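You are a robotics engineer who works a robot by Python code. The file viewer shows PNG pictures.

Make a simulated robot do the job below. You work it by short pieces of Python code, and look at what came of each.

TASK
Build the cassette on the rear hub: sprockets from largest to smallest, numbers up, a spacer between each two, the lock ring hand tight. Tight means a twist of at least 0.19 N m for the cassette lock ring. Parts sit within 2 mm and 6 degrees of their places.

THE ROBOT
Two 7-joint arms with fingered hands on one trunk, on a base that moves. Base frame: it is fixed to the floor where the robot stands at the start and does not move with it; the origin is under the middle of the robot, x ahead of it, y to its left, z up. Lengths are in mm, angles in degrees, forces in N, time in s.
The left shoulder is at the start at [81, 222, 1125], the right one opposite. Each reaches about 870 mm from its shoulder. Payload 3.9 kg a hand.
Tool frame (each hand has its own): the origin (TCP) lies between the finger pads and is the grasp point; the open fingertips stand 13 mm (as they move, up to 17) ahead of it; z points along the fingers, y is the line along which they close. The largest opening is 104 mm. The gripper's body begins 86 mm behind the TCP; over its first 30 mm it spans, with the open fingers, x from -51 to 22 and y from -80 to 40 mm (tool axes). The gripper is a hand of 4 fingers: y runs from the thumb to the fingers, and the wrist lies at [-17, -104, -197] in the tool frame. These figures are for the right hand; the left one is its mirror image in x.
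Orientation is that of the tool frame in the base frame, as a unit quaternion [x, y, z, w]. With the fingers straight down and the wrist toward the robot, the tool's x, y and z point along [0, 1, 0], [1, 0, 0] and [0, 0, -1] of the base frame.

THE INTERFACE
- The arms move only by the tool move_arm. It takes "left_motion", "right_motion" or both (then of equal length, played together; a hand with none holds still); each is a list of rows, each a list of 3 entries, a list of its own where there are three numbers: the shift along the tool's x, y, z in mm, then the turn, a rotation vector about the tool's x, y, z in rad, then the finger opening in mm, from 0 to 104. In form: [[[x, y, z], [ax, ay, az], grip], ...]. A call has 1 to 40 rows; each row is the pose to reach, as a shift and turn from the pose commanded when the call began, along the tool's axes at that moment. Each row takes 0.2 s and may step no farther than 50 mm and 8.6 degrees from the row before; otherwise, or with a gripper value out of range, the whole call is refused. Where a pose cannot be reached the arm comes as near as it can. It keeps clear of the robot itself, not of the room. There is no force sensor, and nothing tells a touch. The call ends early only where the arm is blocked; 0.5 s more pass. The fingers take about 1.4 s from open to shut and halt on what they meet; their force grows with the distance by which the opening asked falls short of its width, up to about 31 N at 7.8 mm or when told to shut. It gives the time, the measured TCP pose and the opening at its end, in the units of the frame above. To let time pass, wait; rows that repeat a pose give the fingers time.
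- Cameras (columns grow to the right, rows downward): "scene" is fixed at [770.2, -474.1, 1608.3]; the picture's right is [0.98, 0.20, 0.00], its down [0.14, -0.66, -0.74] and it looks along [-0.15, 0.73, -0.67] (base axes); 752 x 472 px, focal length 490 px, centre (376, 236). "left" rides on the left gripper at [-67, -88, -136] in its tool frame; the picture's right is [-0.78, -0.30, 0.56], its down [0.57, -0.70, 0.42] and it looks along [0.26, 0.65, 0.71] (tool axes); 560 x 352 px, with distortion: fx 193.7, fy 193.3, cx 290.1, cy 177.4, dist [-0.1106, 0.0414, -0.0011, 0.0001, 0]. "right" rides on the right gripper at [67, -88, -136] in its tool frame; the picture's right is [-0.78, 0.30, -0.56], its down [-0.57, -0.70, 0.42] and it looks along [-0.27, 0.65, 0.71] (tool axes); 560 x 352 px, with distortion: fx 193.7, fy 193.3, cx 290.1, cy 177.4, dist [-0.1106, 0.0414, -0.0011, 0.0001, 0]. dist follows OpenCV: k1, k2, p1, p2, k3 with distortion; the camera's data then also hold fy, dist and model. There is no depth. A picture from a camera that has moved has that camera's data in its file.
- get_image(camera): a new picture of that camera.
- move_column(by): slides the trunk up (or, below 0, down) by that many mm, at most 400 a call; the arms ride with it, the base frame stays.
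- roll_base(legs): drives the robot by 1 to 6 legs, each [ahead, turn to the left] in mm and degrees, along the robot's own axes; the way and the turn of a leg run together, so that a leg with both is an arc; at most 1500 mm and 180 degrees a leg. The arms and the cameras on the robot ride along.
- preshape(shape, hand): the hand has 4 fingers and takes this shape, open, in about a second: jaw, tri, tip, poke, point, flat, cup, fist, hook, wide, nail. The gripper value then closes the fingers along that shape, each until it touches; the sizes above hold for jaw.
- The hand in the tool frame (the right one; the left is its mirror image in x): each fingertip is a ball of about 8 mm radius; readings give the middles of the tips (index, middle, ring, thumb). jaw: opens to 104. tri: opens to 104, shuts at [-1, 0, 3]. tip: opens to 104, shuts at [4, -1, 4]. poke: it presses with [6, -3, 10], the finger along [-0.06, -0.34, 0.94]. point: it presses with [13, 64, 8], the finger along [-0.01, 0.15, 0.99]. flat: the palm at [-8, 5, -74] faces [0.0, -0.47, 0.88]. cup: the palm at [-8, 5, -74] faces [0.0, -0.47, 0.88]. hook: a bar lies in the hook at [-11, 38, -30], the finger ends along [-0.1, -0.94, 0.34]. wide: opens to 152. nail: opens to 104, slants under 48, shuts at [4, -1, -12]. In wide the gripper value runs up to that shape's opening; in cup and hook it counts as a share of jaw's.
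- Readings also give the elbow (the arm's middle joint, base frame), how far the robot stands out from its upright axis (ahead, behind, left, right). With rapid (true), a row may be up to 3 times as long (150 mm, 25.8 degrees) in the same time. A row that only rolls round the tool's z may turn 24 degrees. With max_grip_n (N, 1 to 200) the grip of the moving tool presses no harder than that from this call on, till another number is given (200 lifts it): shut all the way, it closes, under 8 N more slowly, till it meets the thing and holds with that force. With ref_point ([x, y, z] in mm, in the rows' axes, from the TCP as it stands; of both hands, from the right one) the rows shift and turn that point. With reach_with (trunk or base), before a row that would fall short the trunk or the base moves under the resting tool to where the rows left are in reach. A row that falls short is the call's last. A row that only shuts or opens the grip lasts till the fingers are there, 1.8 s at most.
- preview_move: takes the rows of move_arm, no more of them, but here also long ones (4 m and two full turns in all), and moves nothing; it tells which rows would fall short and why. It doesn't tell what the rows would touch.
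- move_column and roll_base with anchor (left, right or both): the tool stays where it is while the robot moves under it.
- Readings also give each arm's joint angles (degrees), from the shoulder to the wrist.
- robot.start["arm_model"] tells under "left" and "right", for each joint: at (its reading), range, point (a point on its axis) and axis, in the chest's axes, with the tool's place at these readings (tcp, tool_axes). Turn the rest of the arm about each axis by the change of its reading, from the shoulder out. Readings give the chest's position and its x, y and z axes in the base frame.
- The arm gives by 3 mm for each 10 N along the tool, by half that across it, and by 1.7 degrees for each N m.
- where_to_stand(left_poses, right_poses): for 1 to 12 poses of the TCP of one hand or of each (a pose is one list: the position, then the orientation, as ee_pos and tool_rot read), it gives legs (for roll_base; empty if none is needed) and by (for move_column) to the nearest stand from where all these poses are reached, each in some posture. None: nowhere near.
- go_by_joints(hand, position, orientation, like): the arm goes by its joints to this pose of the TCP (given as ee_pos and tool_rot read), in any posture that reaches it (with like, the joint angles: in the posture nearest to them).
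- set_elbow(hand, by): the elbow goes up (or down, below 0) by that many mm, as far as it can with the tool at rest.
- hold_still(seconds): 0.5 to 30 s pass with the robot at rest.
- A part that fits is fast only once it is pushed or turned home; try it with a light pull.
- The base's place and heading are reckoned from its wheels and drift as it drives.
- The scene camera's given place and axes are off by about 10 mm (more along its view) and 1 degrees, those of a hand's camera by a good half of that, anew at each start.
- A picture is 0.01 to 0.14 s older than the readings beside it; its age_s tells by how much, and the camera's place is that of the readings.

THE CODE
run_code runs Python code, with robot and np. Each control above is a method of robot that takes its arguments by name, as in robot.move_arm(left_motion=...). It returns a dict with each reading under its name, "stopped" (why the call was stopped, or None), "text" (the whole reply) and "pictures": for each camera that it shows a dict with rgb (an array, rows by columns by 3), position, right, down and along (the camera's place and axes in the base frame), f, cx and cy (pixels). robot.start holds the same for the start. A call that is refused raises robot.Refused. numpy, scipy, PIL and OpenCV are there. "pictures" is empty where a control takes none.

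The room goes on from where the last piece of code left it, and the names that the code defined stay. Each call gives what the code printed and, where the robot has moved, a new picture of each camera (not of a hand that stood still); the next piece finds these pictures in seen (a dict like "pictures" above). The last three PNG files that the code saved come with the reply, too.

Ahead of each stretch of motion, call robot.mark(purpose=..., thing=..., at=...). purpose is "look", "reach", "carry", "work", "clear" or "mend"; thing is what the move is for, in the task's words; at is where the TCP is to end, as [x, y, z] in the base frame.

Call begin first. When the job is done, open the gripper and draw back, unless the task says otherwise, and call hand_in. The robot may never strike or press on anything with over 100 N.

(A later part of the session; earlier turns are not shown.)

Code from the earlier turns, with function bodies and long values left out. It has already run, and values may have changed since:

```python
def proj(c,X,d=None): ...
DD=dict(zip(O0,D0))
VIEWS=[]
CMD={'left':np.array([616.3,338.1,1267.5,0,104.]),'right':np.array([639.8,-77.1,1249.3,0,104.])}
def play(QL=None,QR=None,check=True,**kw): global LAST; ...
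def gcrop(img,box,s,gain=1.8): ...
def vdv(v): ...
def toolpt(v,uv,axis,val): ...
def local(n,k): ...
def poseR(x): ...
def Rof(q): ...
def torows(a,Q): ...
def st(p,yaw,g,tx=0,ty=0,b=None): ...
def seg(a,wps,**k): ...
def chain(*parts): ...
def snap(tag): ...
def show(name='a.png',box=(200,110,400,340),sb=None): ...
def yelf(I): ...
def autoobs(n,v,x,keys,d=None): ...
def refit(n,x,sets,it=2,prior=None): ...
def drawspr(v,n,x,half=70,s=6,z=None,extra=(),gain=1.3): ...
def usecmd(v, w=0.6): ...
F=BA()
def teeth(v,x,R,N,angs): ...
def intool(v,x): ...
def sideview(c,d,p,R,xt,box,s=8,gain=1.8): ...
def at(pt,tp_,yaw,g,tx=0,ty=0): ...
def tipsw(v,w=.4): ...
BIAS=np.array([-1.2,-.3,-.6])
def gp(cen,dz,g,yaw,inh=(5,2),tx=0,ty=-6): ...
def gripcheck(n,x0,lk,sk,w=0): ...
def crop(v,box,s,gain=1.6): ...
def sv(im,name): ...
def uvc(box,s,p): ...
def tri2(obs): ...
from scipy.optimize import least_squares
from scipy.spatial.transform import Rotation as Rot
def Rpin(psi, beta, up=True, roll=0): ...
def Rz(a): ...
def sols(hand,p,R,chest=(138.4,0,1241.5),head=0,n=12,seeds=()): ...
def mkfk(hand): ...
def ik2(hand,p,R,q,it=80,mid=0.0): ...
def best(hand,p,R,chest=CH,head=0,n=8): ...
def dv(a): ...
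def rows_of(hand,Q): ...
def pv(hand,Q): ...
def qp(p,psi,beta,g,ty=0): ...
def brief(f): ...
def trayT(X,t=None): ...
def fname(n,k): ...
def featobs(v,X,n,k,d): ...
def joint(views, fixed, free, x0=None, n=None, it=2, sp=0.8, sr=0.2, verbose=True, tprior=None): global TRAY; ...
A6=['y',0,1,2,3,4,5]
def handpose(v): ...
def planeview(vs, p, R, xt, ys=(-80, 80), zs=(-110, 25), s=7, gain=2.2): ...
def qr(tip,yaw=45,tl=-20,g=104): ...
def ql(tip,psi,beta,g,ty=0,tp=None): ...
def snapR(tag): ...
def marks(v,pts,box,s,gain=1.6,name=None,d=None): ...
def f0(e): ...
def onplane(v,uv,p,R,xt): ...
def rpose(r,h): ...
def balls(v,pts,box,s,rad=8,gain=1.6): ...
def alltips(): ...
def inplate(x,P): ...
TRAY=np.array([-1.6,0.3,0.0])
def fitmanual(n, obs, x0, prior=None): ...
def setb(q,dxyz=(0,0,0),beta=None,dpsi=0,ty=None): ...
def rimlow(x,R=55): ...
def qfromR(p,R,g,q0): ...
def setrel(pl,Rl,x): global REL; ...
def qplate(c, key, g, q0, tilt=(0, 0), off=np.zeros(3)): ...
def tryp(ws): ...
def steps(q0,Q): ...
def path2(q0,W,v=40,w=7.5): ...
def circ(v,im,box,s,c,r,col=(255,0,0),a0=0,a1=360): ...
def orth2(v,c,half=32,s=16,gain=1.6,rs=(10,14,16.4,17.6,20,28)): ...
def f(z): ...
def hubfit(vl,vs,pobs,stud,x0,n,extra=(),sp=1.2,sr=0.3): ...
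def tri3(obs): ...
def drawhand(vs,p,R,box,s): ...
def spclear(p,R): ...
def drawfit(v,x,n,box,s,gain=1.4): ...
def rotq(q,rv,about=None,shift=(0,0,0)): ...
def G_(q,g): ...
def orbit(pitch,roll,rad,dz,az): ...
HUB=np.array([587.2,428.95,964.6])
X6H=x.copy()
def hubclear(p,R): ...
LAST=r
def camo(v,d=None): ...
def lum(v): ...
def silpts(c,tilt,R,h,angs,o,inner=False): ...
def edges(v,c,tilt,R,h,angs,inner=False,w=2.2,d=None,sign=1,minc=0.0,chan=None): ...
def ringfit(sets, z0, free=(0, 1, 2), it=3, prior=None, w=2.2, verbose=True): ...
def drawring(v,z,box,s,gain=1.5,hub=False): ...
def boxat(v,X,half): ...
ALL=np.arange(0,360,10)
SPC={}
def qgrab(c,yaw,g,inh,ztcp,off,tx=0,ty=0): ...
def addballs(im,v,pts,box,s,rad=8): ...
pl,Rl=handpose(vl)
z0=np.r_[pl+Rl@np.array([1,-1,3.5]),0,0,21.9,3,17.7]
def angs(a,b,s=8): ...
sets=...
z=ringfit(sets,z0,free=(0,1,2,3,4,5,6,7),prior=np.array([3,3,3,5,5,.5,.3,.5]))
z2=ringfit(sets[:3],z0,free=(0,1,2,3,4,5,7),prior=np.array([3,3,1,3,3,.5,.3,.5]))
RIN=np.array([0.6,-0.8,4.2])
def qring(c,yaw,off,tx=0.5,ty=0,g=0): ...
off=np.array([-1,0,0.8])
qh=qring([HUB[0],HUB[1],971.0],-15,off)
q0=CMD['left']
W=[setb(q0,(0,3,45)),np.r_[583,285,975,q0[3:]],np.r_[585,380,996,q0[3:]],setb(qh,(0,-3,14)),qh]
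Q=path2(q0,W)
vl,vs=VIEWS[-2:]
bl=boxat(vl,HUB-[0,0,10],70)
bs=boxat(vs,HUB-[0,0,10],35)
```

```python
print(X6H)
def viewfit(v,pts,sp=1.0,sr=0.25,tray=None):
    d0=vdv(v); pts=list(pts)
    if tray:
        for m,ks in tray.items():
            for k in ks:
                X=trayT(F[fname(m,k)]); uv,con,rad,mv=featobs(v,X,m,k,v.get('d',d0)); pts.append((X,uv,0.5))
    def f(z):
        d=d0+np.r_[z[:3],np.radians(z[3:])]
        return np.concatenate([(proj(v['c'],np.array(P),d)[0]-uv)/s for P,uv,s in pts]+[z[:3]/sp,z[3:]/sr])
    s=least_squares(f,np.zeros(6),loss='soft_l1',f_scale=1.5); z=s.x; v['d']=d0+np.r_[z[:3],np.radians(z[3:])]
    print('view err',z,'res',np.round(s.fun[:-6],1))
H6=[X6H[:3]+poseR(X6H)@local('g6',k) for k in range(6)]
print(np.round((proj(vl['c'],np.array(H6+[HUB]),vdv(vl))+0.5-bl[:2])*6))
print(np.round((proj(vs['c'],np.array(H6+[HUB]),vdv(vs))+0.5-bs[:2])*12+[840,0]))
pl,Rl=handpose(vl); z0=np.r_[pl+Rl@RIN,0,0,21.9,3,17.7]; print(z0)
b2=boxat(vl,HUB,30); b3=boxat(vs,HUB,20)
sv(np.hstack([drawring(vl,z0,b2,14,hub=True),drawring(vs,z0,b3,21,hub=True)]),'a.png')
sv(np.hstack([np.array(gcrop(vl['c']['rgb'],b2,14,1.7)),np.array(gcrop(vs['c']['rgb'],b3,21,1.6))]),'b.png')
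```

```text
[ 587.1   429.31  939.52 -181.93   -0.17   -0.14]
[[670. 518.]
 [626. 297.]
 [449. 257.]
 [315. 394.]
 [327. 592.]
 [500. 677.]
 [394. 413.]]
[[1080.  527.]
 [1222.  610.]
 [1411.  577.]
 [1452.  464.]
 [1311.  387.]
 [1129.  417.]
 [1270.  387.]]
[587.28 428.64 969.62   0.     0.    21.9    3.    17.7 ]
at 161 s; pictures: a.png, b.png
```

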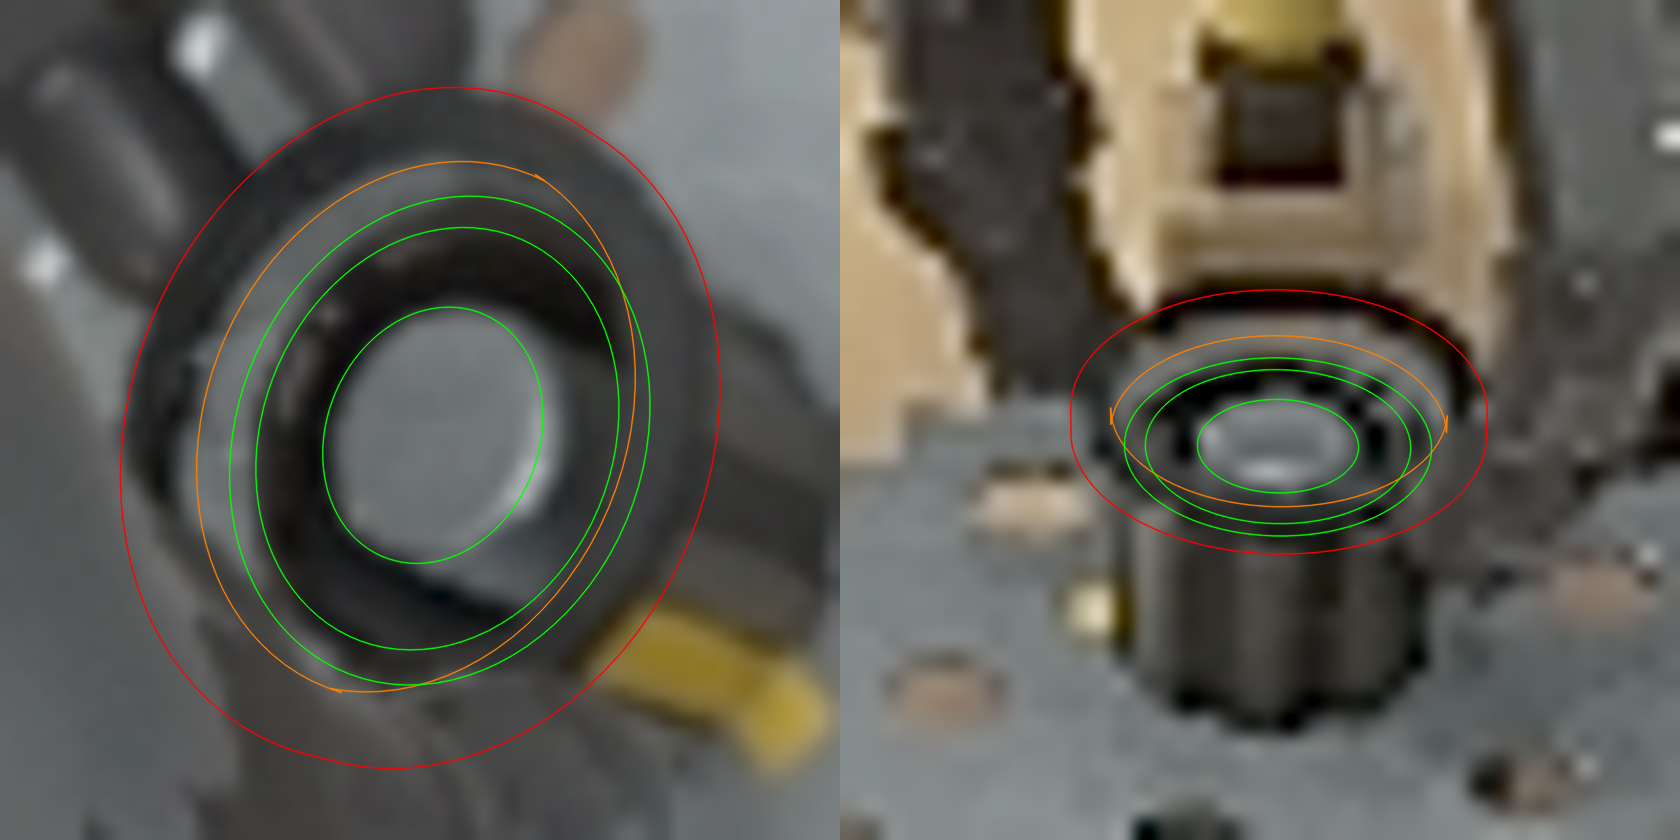

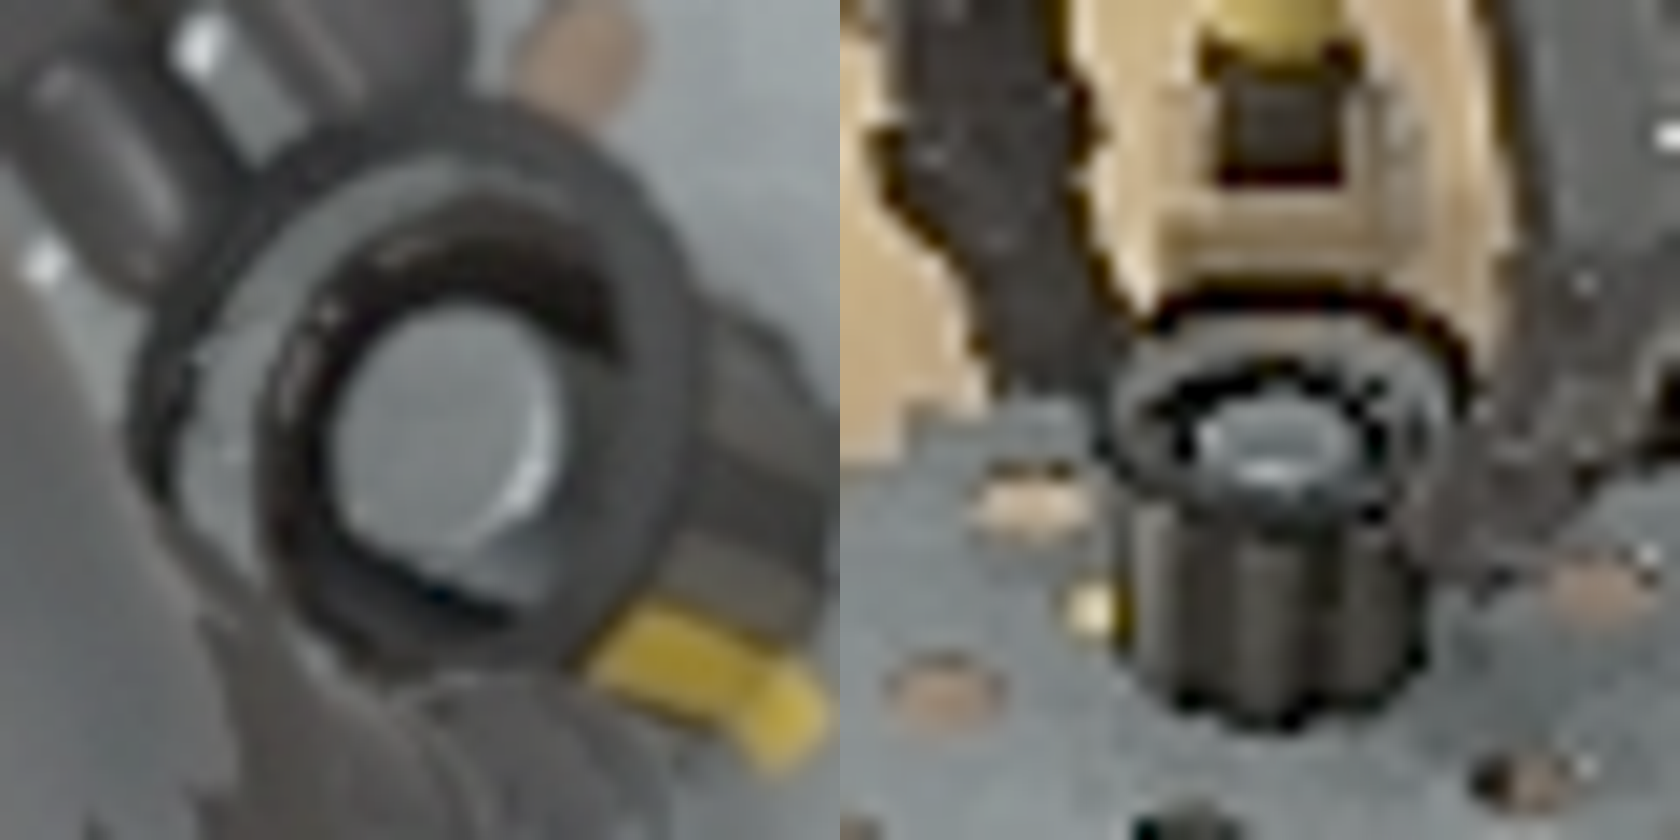

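```python
pts=[(H6[0],uvc(bl,6,(680,518)),.2),(H6[1],uvc(bl,6,(636,297)),.2),(H6[5],uvc(bl,6,(510,675)),.25),(HUB,uvc(b2,14,(443,432)),.15)]
viewfit(vl,pts,tray={'g5':A6[1:],'g4':A6[1:]})
pl,Rl=handpose(vl); print(pl-CMD['left'][:3]); z0=np.r_[pl+Rl@RIN,0,0,21.2,2.5,17.7]; print(z0)
sets=[(vl,angs(-130,-50),False),(vl,angs(-10,110),True),(vs,angs(60,130),False),(vs,angs(40,150),True)]
z=ringfit(sets,z0,free=(0,1,2,3,4,5,6,7),prior=np.array([3,3,3,2,2,.7,.5,.5]))
print(Rl.T@(z[:3]-pl))
sv(np.hstack([drawring(vl,z,b2,14,hub=True),drawring(vs,z,b3,21,hub=True)]),'a.png')
# compare ring pixels with previous view (same hand pose relative)
v0=VIEWS[104]
sv(np.hstack([np.array(gcrop(v0['c']['rgb'],b2,14,1.7)),np.array(gcrop(vl['c']['rgb'],b2,14,1.7))]),'b.png')
```

```text
view err [-1.29  0.66  0.05  0.18 -0.02 -0.03] res [-0.7 -0.4 -1.5  0.1 -0.7  1.2  3.4 -0.1 -0.1 -0.2 -0.1  0.2 -0.6  0.3 -0.3 -0.   0.4  0.2 -0.1  0.3  0.3 -0.2  0.4 -0.2 -0.1 -0.3  0.2 -0.2  0.2 -0.4  0.1  0.1]
[-0.21  0.67 -0.01]
[587.99 429.63 970.19   0.     0.    21.2    2.5   17.7 ]
ring [587.66 428.78 971.27   3.48  -0.78  21.07   2.49  17.32] sd [0.45 0.36 0.45 1.54 1.07 0.33 0.41 0.29] n [11, 12, 9, 14] rms px 0.18
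[-0.3  -0.91  3.12]
at 161 s; pictures: a.png, b.png
```

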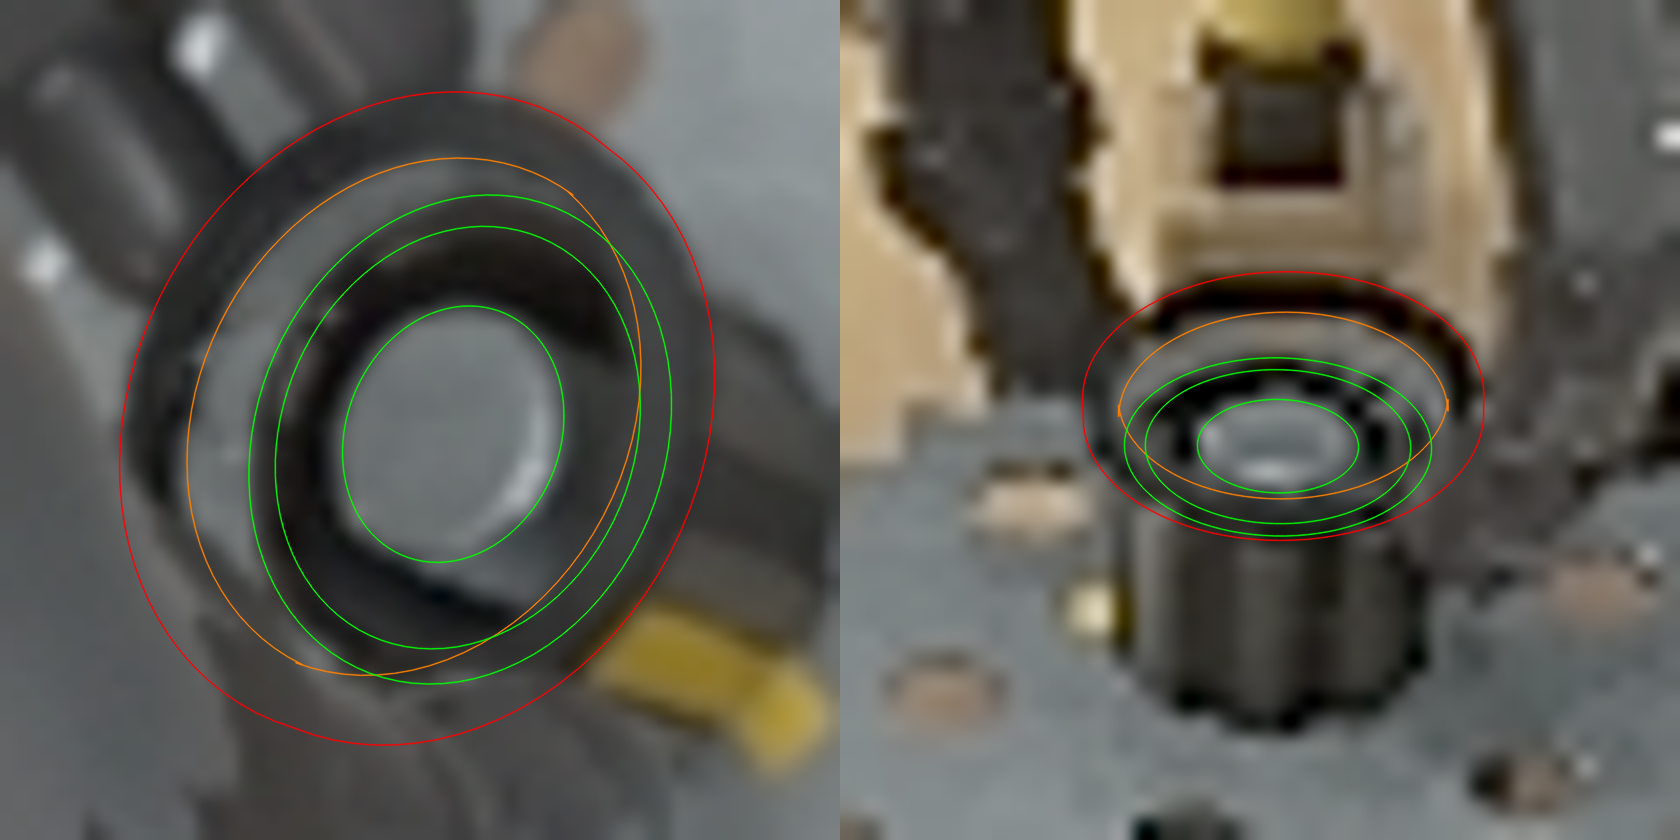

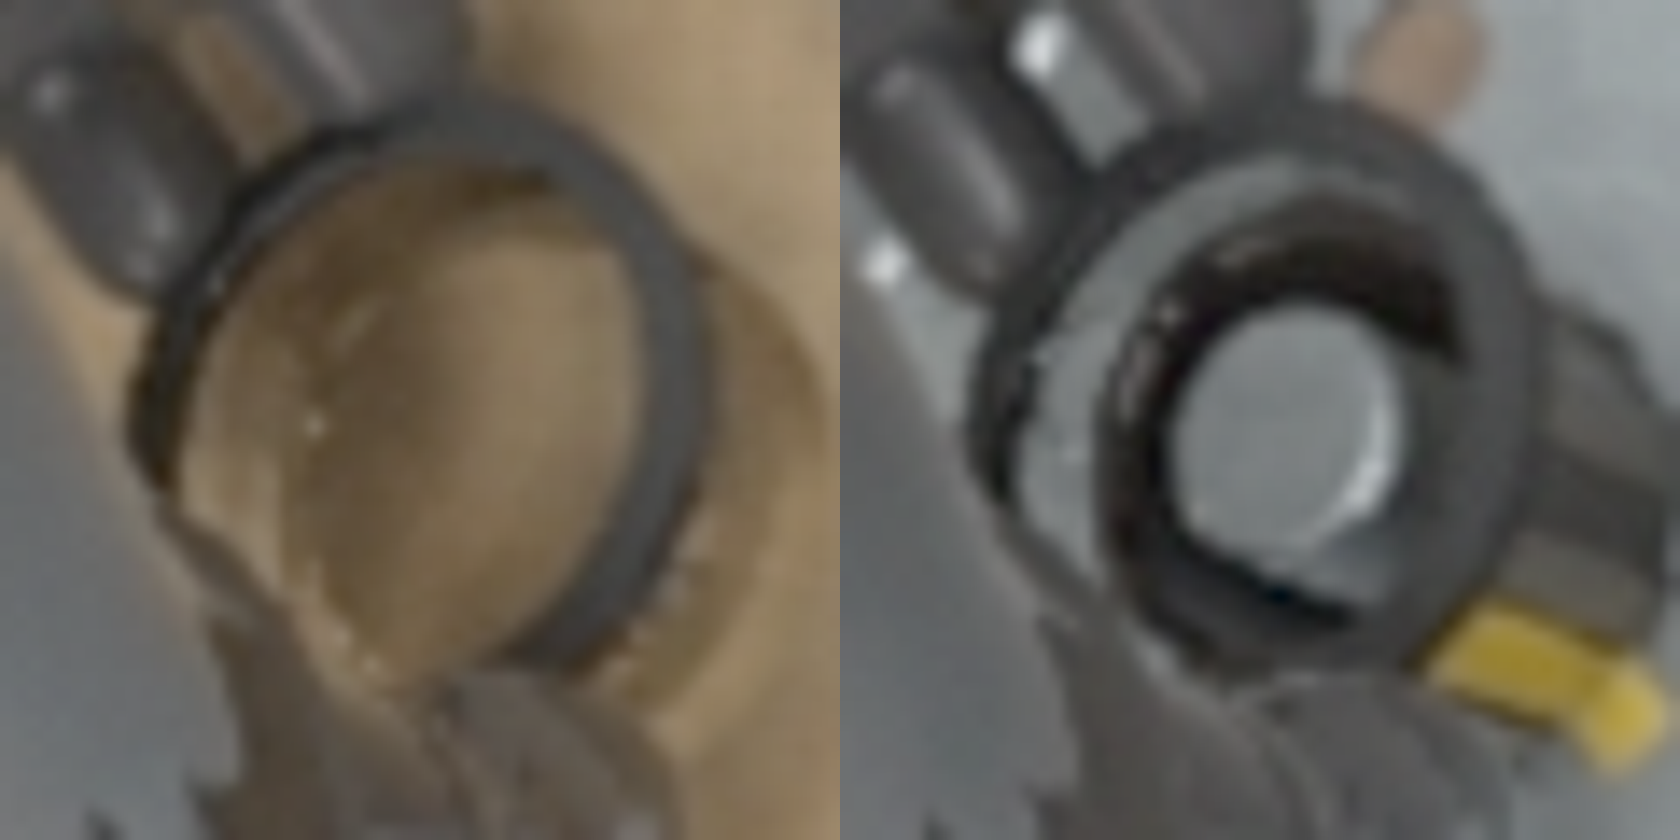

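```python
def wiggle(q0,dxy,dz0,dz1,r=0.7,n=8,a0=0,turns=1.25):
    Q=[setb(q0,(dxy[0],dxy[1],dz0*0.6)),setb(q0,(dxy[0],dxy[1],dz0))]
    for i in range(1,n+1):
        a=np.radians(a0+360*turns*i/n); rr=r*min(1,i/1.5) if i<n else 0
        Q.append(setb(q0,(dxy[0]+rr*np.cos(a),dxy[1]+rr*np.sin(a),dz0+(dz1-dz0)*i/n)))
    return np.array(Q)
Q=wiggle(CMD['left'],(-0.4,0.0),-4.8,-8.3,r=0.7,n=7,turns=1.15)
play(Q,max_grip_n=5); snap('sp1 on rim')
vl,vs=VIEWS[-2:]; usecmd(vl,0.6)
sv(np.hstack([np.array(gcrop(vl['c']['rgb'],b2,14,1.7)),np.array(gcrop(vs['c']['rgb'],b3,21,1.6))]),'b.png')
```

```text
t 163.0 stopped None cmd [588.45 428.15 966.09 -15.     0.     0.5    0.  ] d [0.75 0.45 1.41] yaw -14.95 tilt [-0.62  0.25] grip 36.0
views 108 109 cam-cmd [-0.24 -0.89  1.82] rot err [ 0.15  0.09 -0.12] tips [[-9.1, 23.0, 4.2], [11.1, 21.4, 4.2], [29.8, -4.7, -62.3], [0.3, -30.6, 3.6]]
at 163 s; pictures: scene, left, b.png
```

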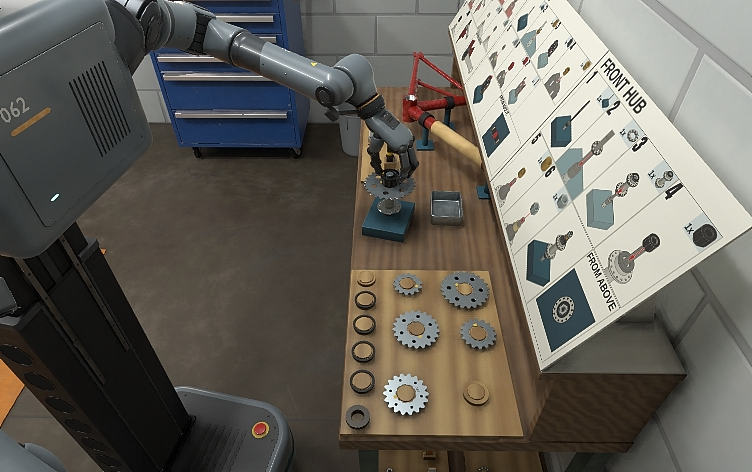

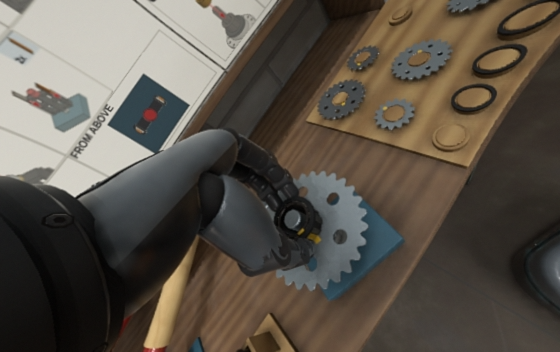

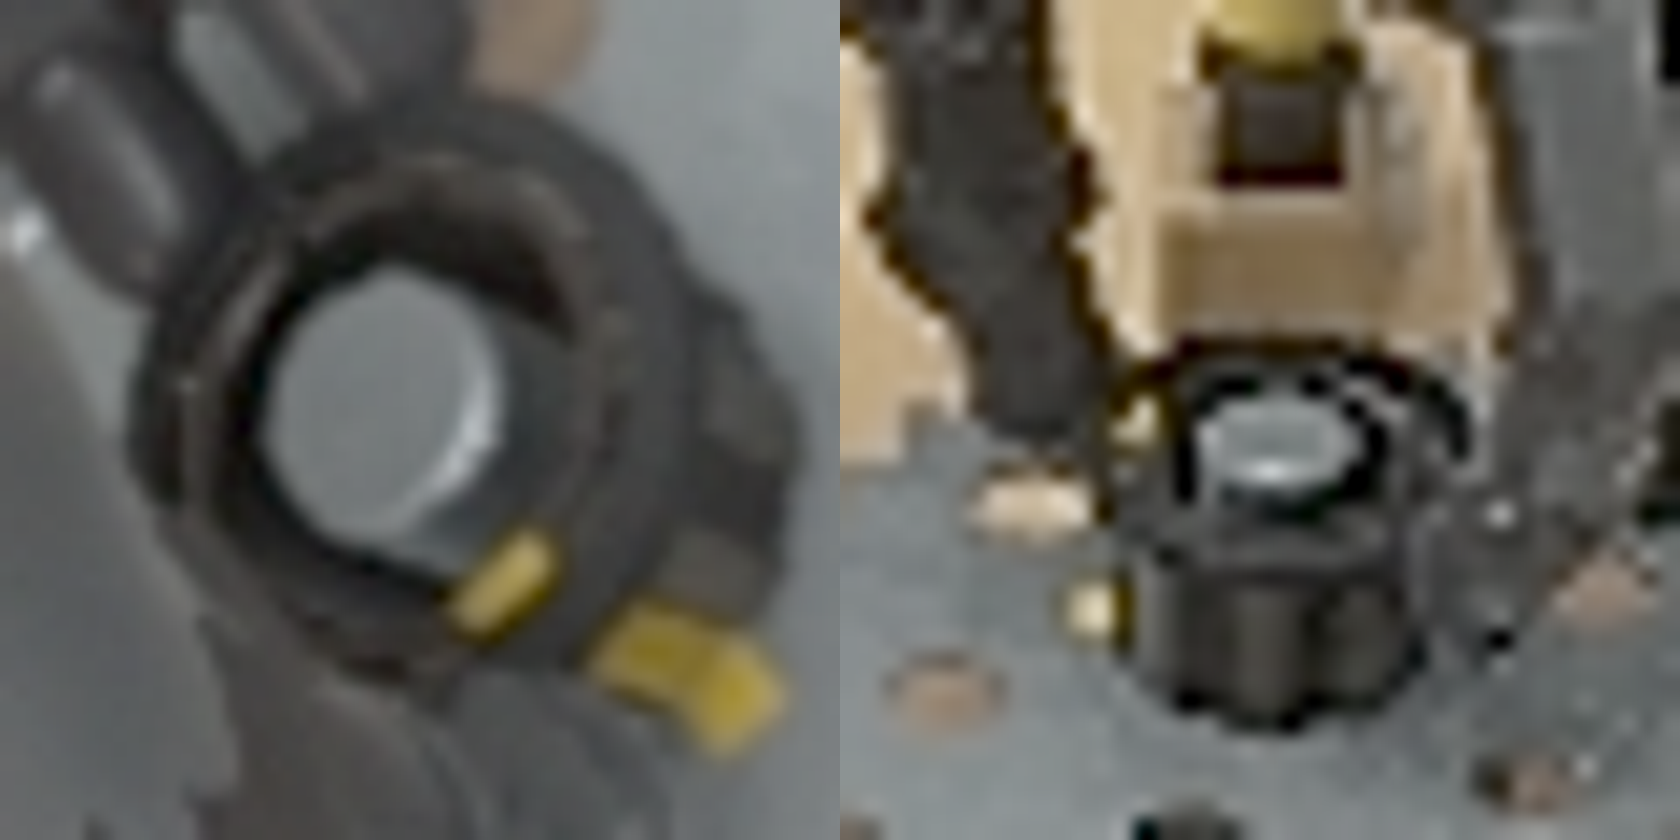

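```python
from scipy.ndimage import map_coordinates
def circfit(v,X,R,angl=None,sign=1,w=2.0,h=0,minc=0.01,it=3,chan=None,d=None):
    # image position of the centre of a flat circle (radius R about X) from its edge
    d=v.get('d',vdv(v)) if d is None else d; angl=list(range(0,360,15)) if angl is None else angl
    z=np.r_[X[:2],R]
    for k in range(it):
        E=edges(v,np.r_[z[:2],X[2]],(0,0),z[2],h,angl,False,w=w if k==0 else 1.2,d=d,sign=sign,minc=minc,chan=chan)
        if len(E)<5: return None,None,0
        def f(p):
            P,_=silpts(np.r_[p[:2],X[2]],(0,0),p[2],h,[e[0] for e in E],camo(v,d))
            return np.r_[np.einsum('ij,ij->i',proj(v['c'],P,d)-np.array([e[1] for e in E]),np.array([e[2] for e in E]))/0.2,(p[2]-R)/0.3]
        s=least_squares(f,z,loss='soft_l1'); z=s.x
    return proj(v['c'],np.r_[z[:2],X[2]],d)[0],z,len(E)
def hubpts(v,holes,stud=True,studang=None,HH=None,hr=6.2):
    pts=[]; HH=H6 if HH is None else HH
    for k in holes:
        uv,z,n=circfit(v,HH[k],hr,sign=0,w=2.6,h=0)
        if uv is not None: pts.append((HH[k],uv,.25)); print('hole',k,np.round(z-np.r_[HH[k][:2],0],2),n)
    if stud:
        uv,z,n=circfit(v,HUB,8.5,angl=studang,sign=-1,w=2.6)
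        if uv is not None: pts.append((HUB,uv,.2)); print('stud',np.round(z-np.r_[HUB[:2],0],2),n)
    return pts
for v in (VIEWS[106],VIEWS[108]):
    viewfit(v,hubpts(v,[0,1,5] if v is VIEWS[106] else [0,1]),tray={'g5':A6[1:],'g4':A6[1:]})
    pl,Rl=handpose(v); print('true-cmd',pl-v['cmd'][:3],'ring',pl+Rl@np.array([0,-.9,3.5]))
```

```text
hole 0 [-0.01  0.08  6.41] 24
hole 1 [-0.15 -0.19  6.32] 24
hole 5 [ 0.29 -0.03  6.43] 23
stud [0.19 0.45 8.41] 23
view err [-1.14  0.39 -0.2   0.13 -0.04 -0.04] res [-0.6 -0.1 -1.5  0.5 -0.   1.   1.6 -0.8 -0.1 -0.2 -0.1  0.1 -0.6  0.3 -0.3 -0.   0.4  0.1 -0.1  0.3  0.3 -0.2  0.4 -0.2 -0.1 -0.2  0.2 -0.2  0.2 -0.4  0.1  0.1]
true-cmd [-0.39  0.49  0.19] ring [587.56 428.89 971.09]
hole 0 [-0.79 -1.06  6.38] 24
hole 1 [-1.1  -1.24  6.29] 24
stud [-0.85 -0.67  8.36] 24
view err [-1.06  0.59  0.09  0.17 -0.01  0.06] res [-0.3  0.4 -1.8  0.7  1.3 -0.8 -0.4 -0.   0.1 -0.2 -0.5  0.2 -0.6  0.1 -0.2  0.4 -0.5  0.6  0.1 -0.2  0.4 -0.1  0.1 -0.2  0.1 -0.2  0.5 -0.3  0.4  0.1]
true-cmd [0.03 0.54 0.73] ring [587.58 428.94 963.33]
at 163 s; pictures: none, as the robot has not moved
```

```python
q0=CMD['left']
Q=np.array([setb(q0,(-0.1,0,-3)),setb(q0,(-0.2,0,-7.5)),setb(q0,(-0.2,0,-11)),setb(q0,(-0.2,0,-12.8))])
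play(Q,max_grip_n=5); snap('sp1 low')
vl,vs=VIEWS[-2:]; usecmd(vl,0.6)
sv(np.hstack([np.array(gcrop(vl['c']['rgb'],(b2[0]-10,b2[1]-12,b2[2]+10,b2[3]+8),10.5,1.7)),np.array(gcrop(vs['c']['rgb'],b3,21,1.6))]),'b.png')
c5=trayT(F['g5']); print(c5)
sv(orth2(VIEWS[105],c5,half=60,s=8,gain=1.2,rs=(16.4,47,51)),'a.png')
```

```text
t 164.1 stopped None cmd [588.25 428.15 953.29 -15.     0.     0.5    0.  ] d [ 1.05 -1.15 -0.39] yaw -14.95 tilt [-0.62  0.25] grip 36.1
views 110 111 cam-cmd [-1.5  -1.83 -0.54] rot err [ 0.26  0.09 -0.01] tips [[-9.1, 23.0, 4.2], [11.1, 21.4, 4.2], [29.8, -4.7, -62.3], [0.3, -30.6, 3.6]]
[783.94 241.13 838.14]
at 164 s; pictures: scene, left, b.png, a.png
```

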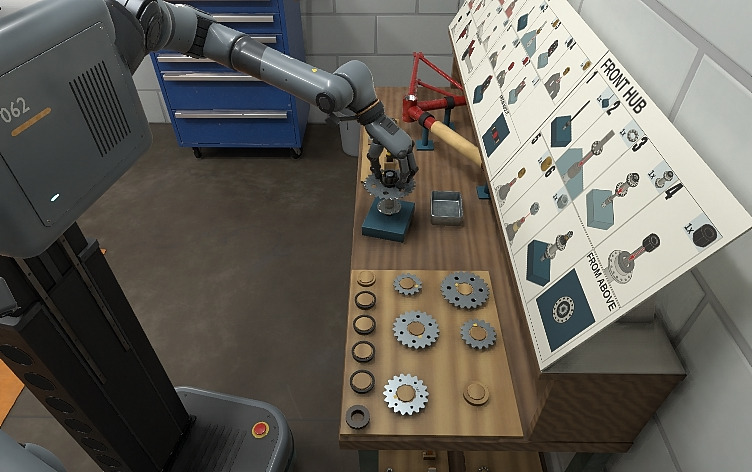

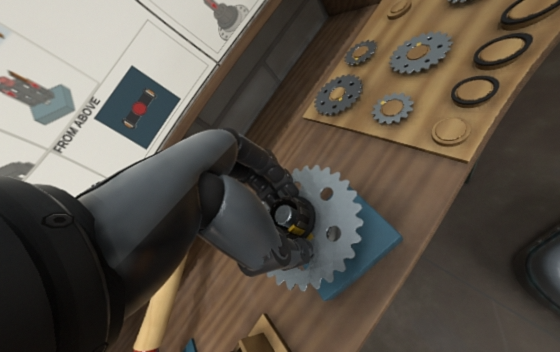

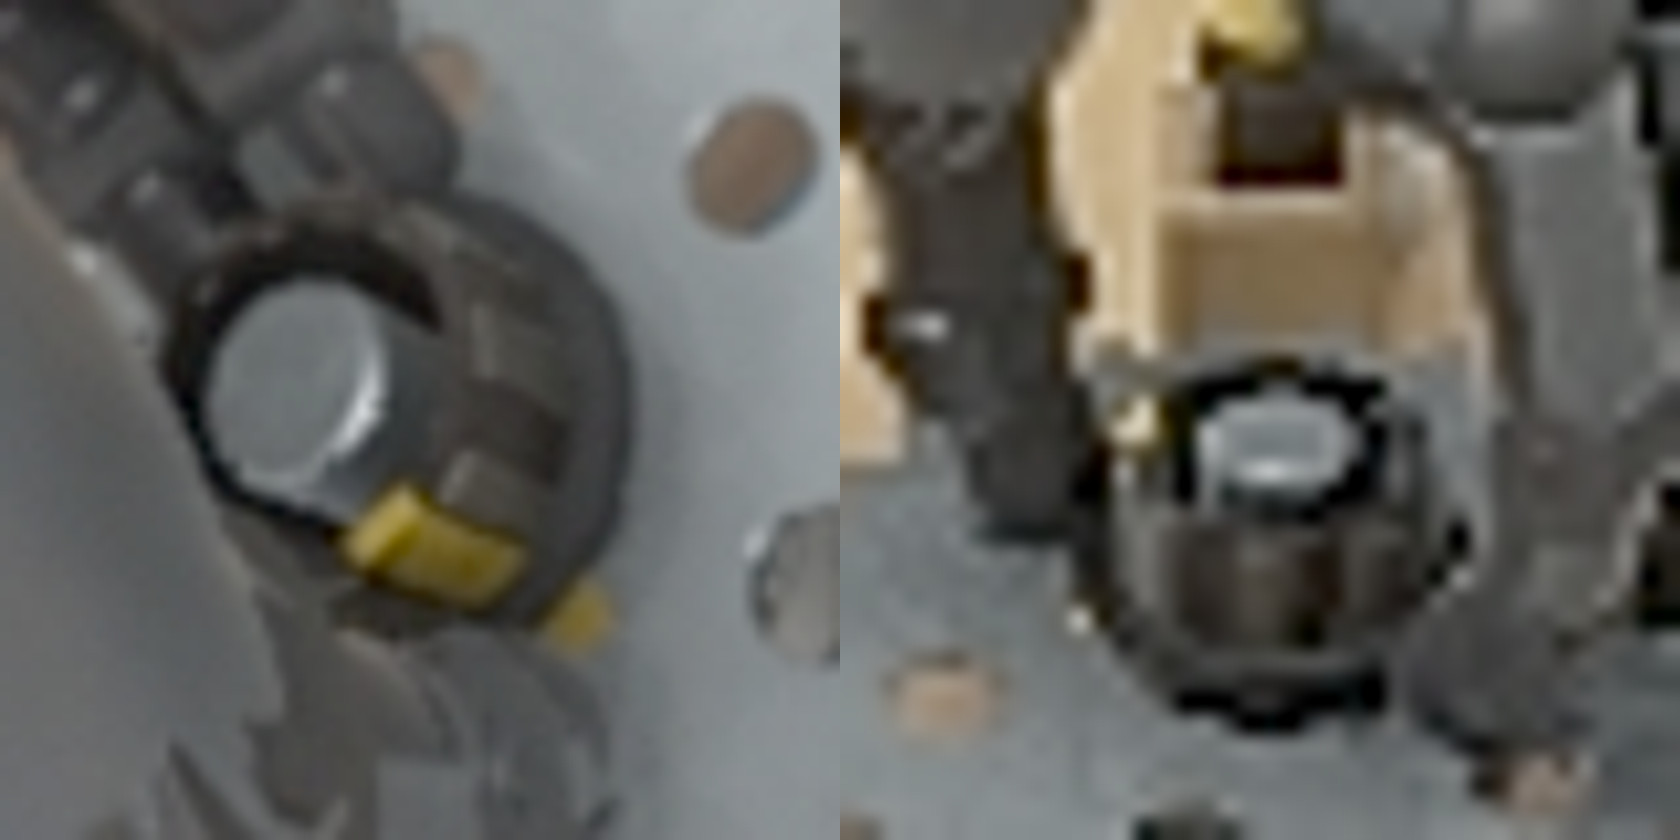

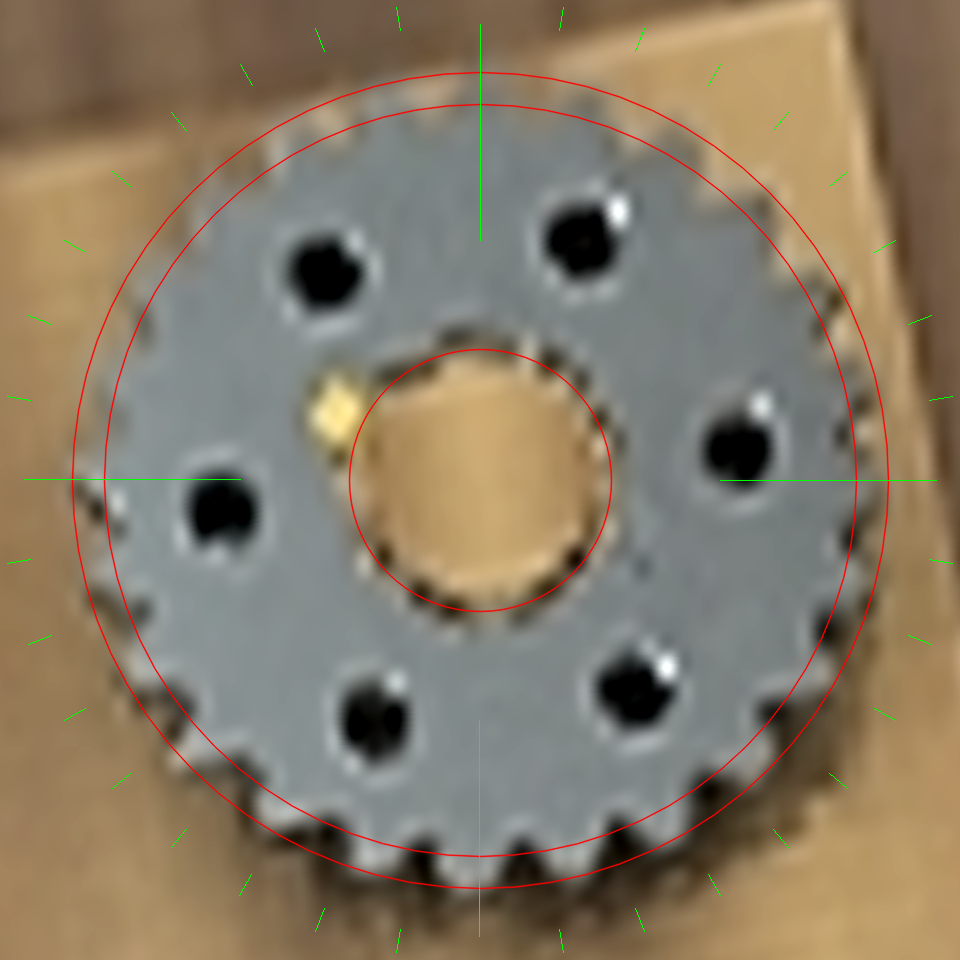

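```python
q0=CMD['left']
robot.mark(purpose='clear',thing='spacer',at=[588.3,428.2,990.0])
Q=np.array([G_(q0,50),G_(setb(q0,(0,0,4)),54),G_(setb(q0,(0,0,16)),58),G_(setb(q0,(1,-1,30)),64)])
off=np.array([-1,0,0.6])
q5=qgrab(c5,-8.2,104,(0,0),857,off,tx=0.5); print(q5)
W=[np.r_[600,415,992,-14,72,.5,0],np.r_[660,355,975,-12,90,.5,0],np.r_[745,275,912,-9,104,.5,0],setb(q5,(-4,4,15)),q5]
Q2=path2(Q[-1],W); print(np.round(Q2[:,:5])); print(tryp(np.vstack([Q,Q2])))
play(Q,max_grip_n=5)
robot.mark(purpose='reach',thing='second-largest sprocket',at=[float(q5[0]),float(q5[1]),840.5])
play(Q2); snap('g5 hover')
vl,vs=VIEWS[-2:]; usecmd(vl,0.6)
sv(np.hstack([np.array(gcrop(vl['c']['rgb'],boxat(vl,c5,70),6,1.6)),np.array(gcrop(vs['c']['rgb'],boxat(vs,HUB-[0,0,15],30),14,1.6))]),'b.png')
```

```text
[784.94 241.13 856.4   -8.2  104.     0.5    0.  ]
[[598. 417. 991. -14.  71.]
 [619. 395. 989. -13.  80.]
 [645. 369. 981. -12.  87.]
 [672. 344. 970. -12.  93.]
 [697. 319. 953. -11.  98.]
 [721. 297. 934. -10. 102.]
 [744. 276. 913.  -9. 104.]
 [768. 256. 890.  -8. 104.]
 [782. 244. 869.  -8. 104.]
 [785. 241. 856.  -8. 104.]]
every row is in reach
t 166.1 stopped None cmd [589.25 427.15 983.29 -15.    64.     0.5    0.  ] d [-1.55 -1.35  0.01] yaw -14.95 tilt [-0.62  0.25] grip 62.1
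t 168.6 stopped None cmd [784.94 241.13 856.4   -8.2  104.     0.5    0.  ] d [0.66 0.17 0.8 ] yaw -8.35 tilt [-0.4   0.11] grip 101.1
views 112 113 cam-cmd [ 0.46 -0.7   1.2 ] rot err [-0.06  0.15  0.13] tips [[-11.9, 58.8, 3.5], [10.7, 60.0, 3.4], [30.1, -6.4, -53.8], [-0.2, -59.9, 1.6]]
at 169 s; pictures: scene, left, b.png
```

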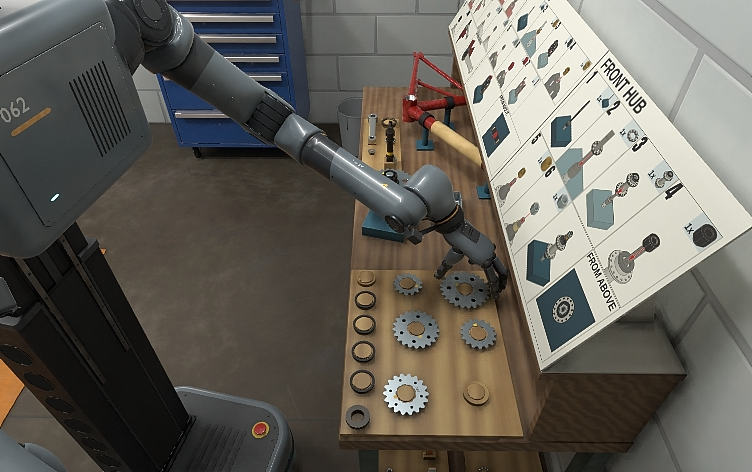

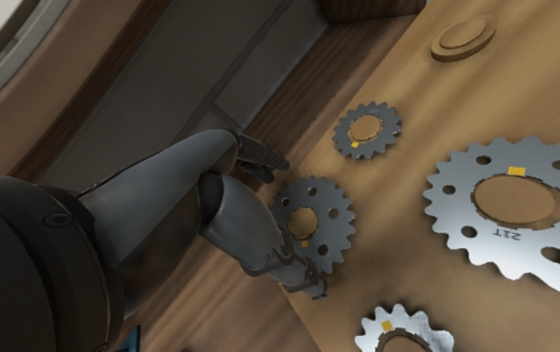

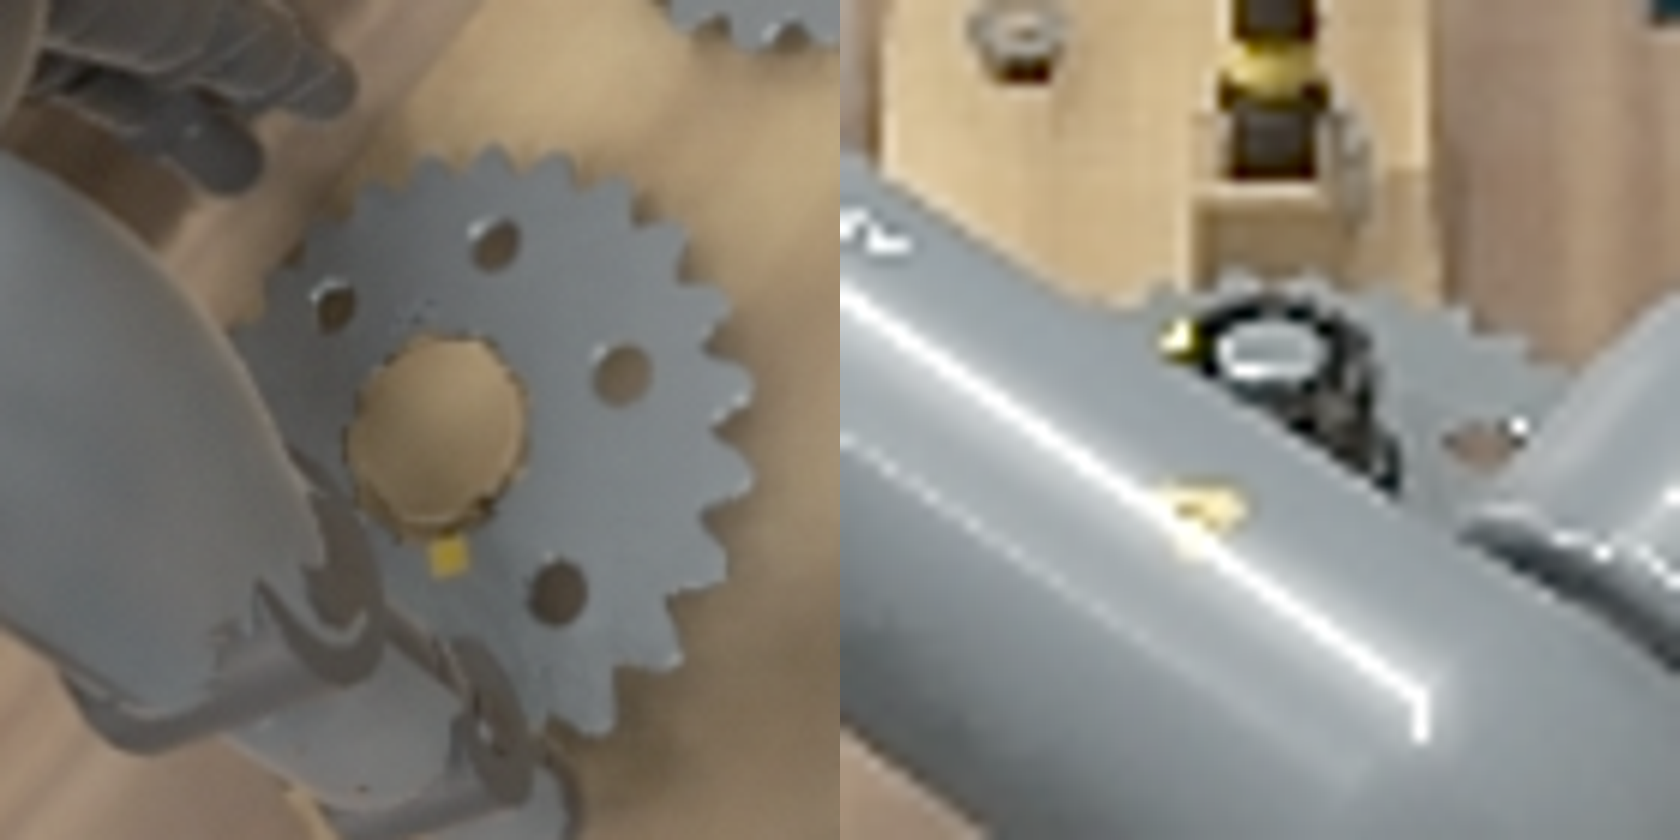

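```python
print([ (k,np.round(np.degrees(np.arctan2(*(F[fname('g5',k)]-F['g5'])[1::-1])))) for k in range(6)])
print({k:np.round(proj(vl['c'],trayT(F[fname('g4',k)]),vdv(vl))[0]) for k in A6})
joint([vl,vs],[{'g5':['y',0,1,2,3],'g4':['y',0,3,4,5][:1]+[k for k in range(6) if proj(vl['c'],trayT(F[fname('g4',k)]),vdv(vl))[0][0]<540],'g2':['y'],'g1':['y']},{'g4':A6,'g3':A6,'g2':['y'],'g1':['y'],'g5':[0,1,2]}],None,tprior=np.array([1,1,.2]))
pl,Rl=handpose(vl); print(pl, pl-CMD['left'][:3], np.degrees(Rot.from_matrix(Rof(CMD['left']).T@Rl).as_rotvec()))
c5=trayT(F['g5']); print(c5, Rl.T@(c5-pl))
x5=np.r_[c5,156.8+TRAY[2],0,0]
bx=boxat(vl,c5,70); im=drawfit(vl,x5,'g5',bx,7); tips=np.array(LAST['left_fingertips'])[[0,1,3]]
sv(addballs(im,vl,pl+tips@Rl.T,bx,7),'a.png'); sv(orth2(vl,c5,half=60,s=8,gain=1.8,rs=(14.6,16.4,45,51)),'b.png')
```

```text
[(0, np.float64(-173.0)), (1, np.float64(-113.0)), (2, np.float64(-53.0)), (3, np.float64(7.0)), (4, np.float64(67.0)), (5, np.float64(127.0))]
{'y': array([515., 169.]), 0: array([483., 158.]), 1: array([448., 188.]), 2: array([468., 230.]), 3: array([555., 253.]), 4: array([645., 217.]), 5: array([566., 162.])}
tray [-1.66  1.34 -0.12] rms 0.22 bad [(1, 'g4', 'y', array([0.3, 0.7])), (1, 'g3', 'y', array([-0.6,  0.4]))]
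 view err [-0.49 -1.07 -0.75  0.06 -0.16  0.04]
[785.14 240.6  858.04] [ 0.2  -0.53  1.64] [-0.19  0.27  0.13]
[783.87 241.17 838.14] [ 0.28 -1.23 19.9 ]
code115:8: RuntimeWarning: invalid value encountered in cast
  uv=proj(v['c'],np.array(P),d); cv2.polylines(im,[(((uv+0.5-box[:2])*s)*16).astype(np.int32)],False,col,1,cv2.LINE_AA,4)
at 169 s; pictures: a.png, b.png
```

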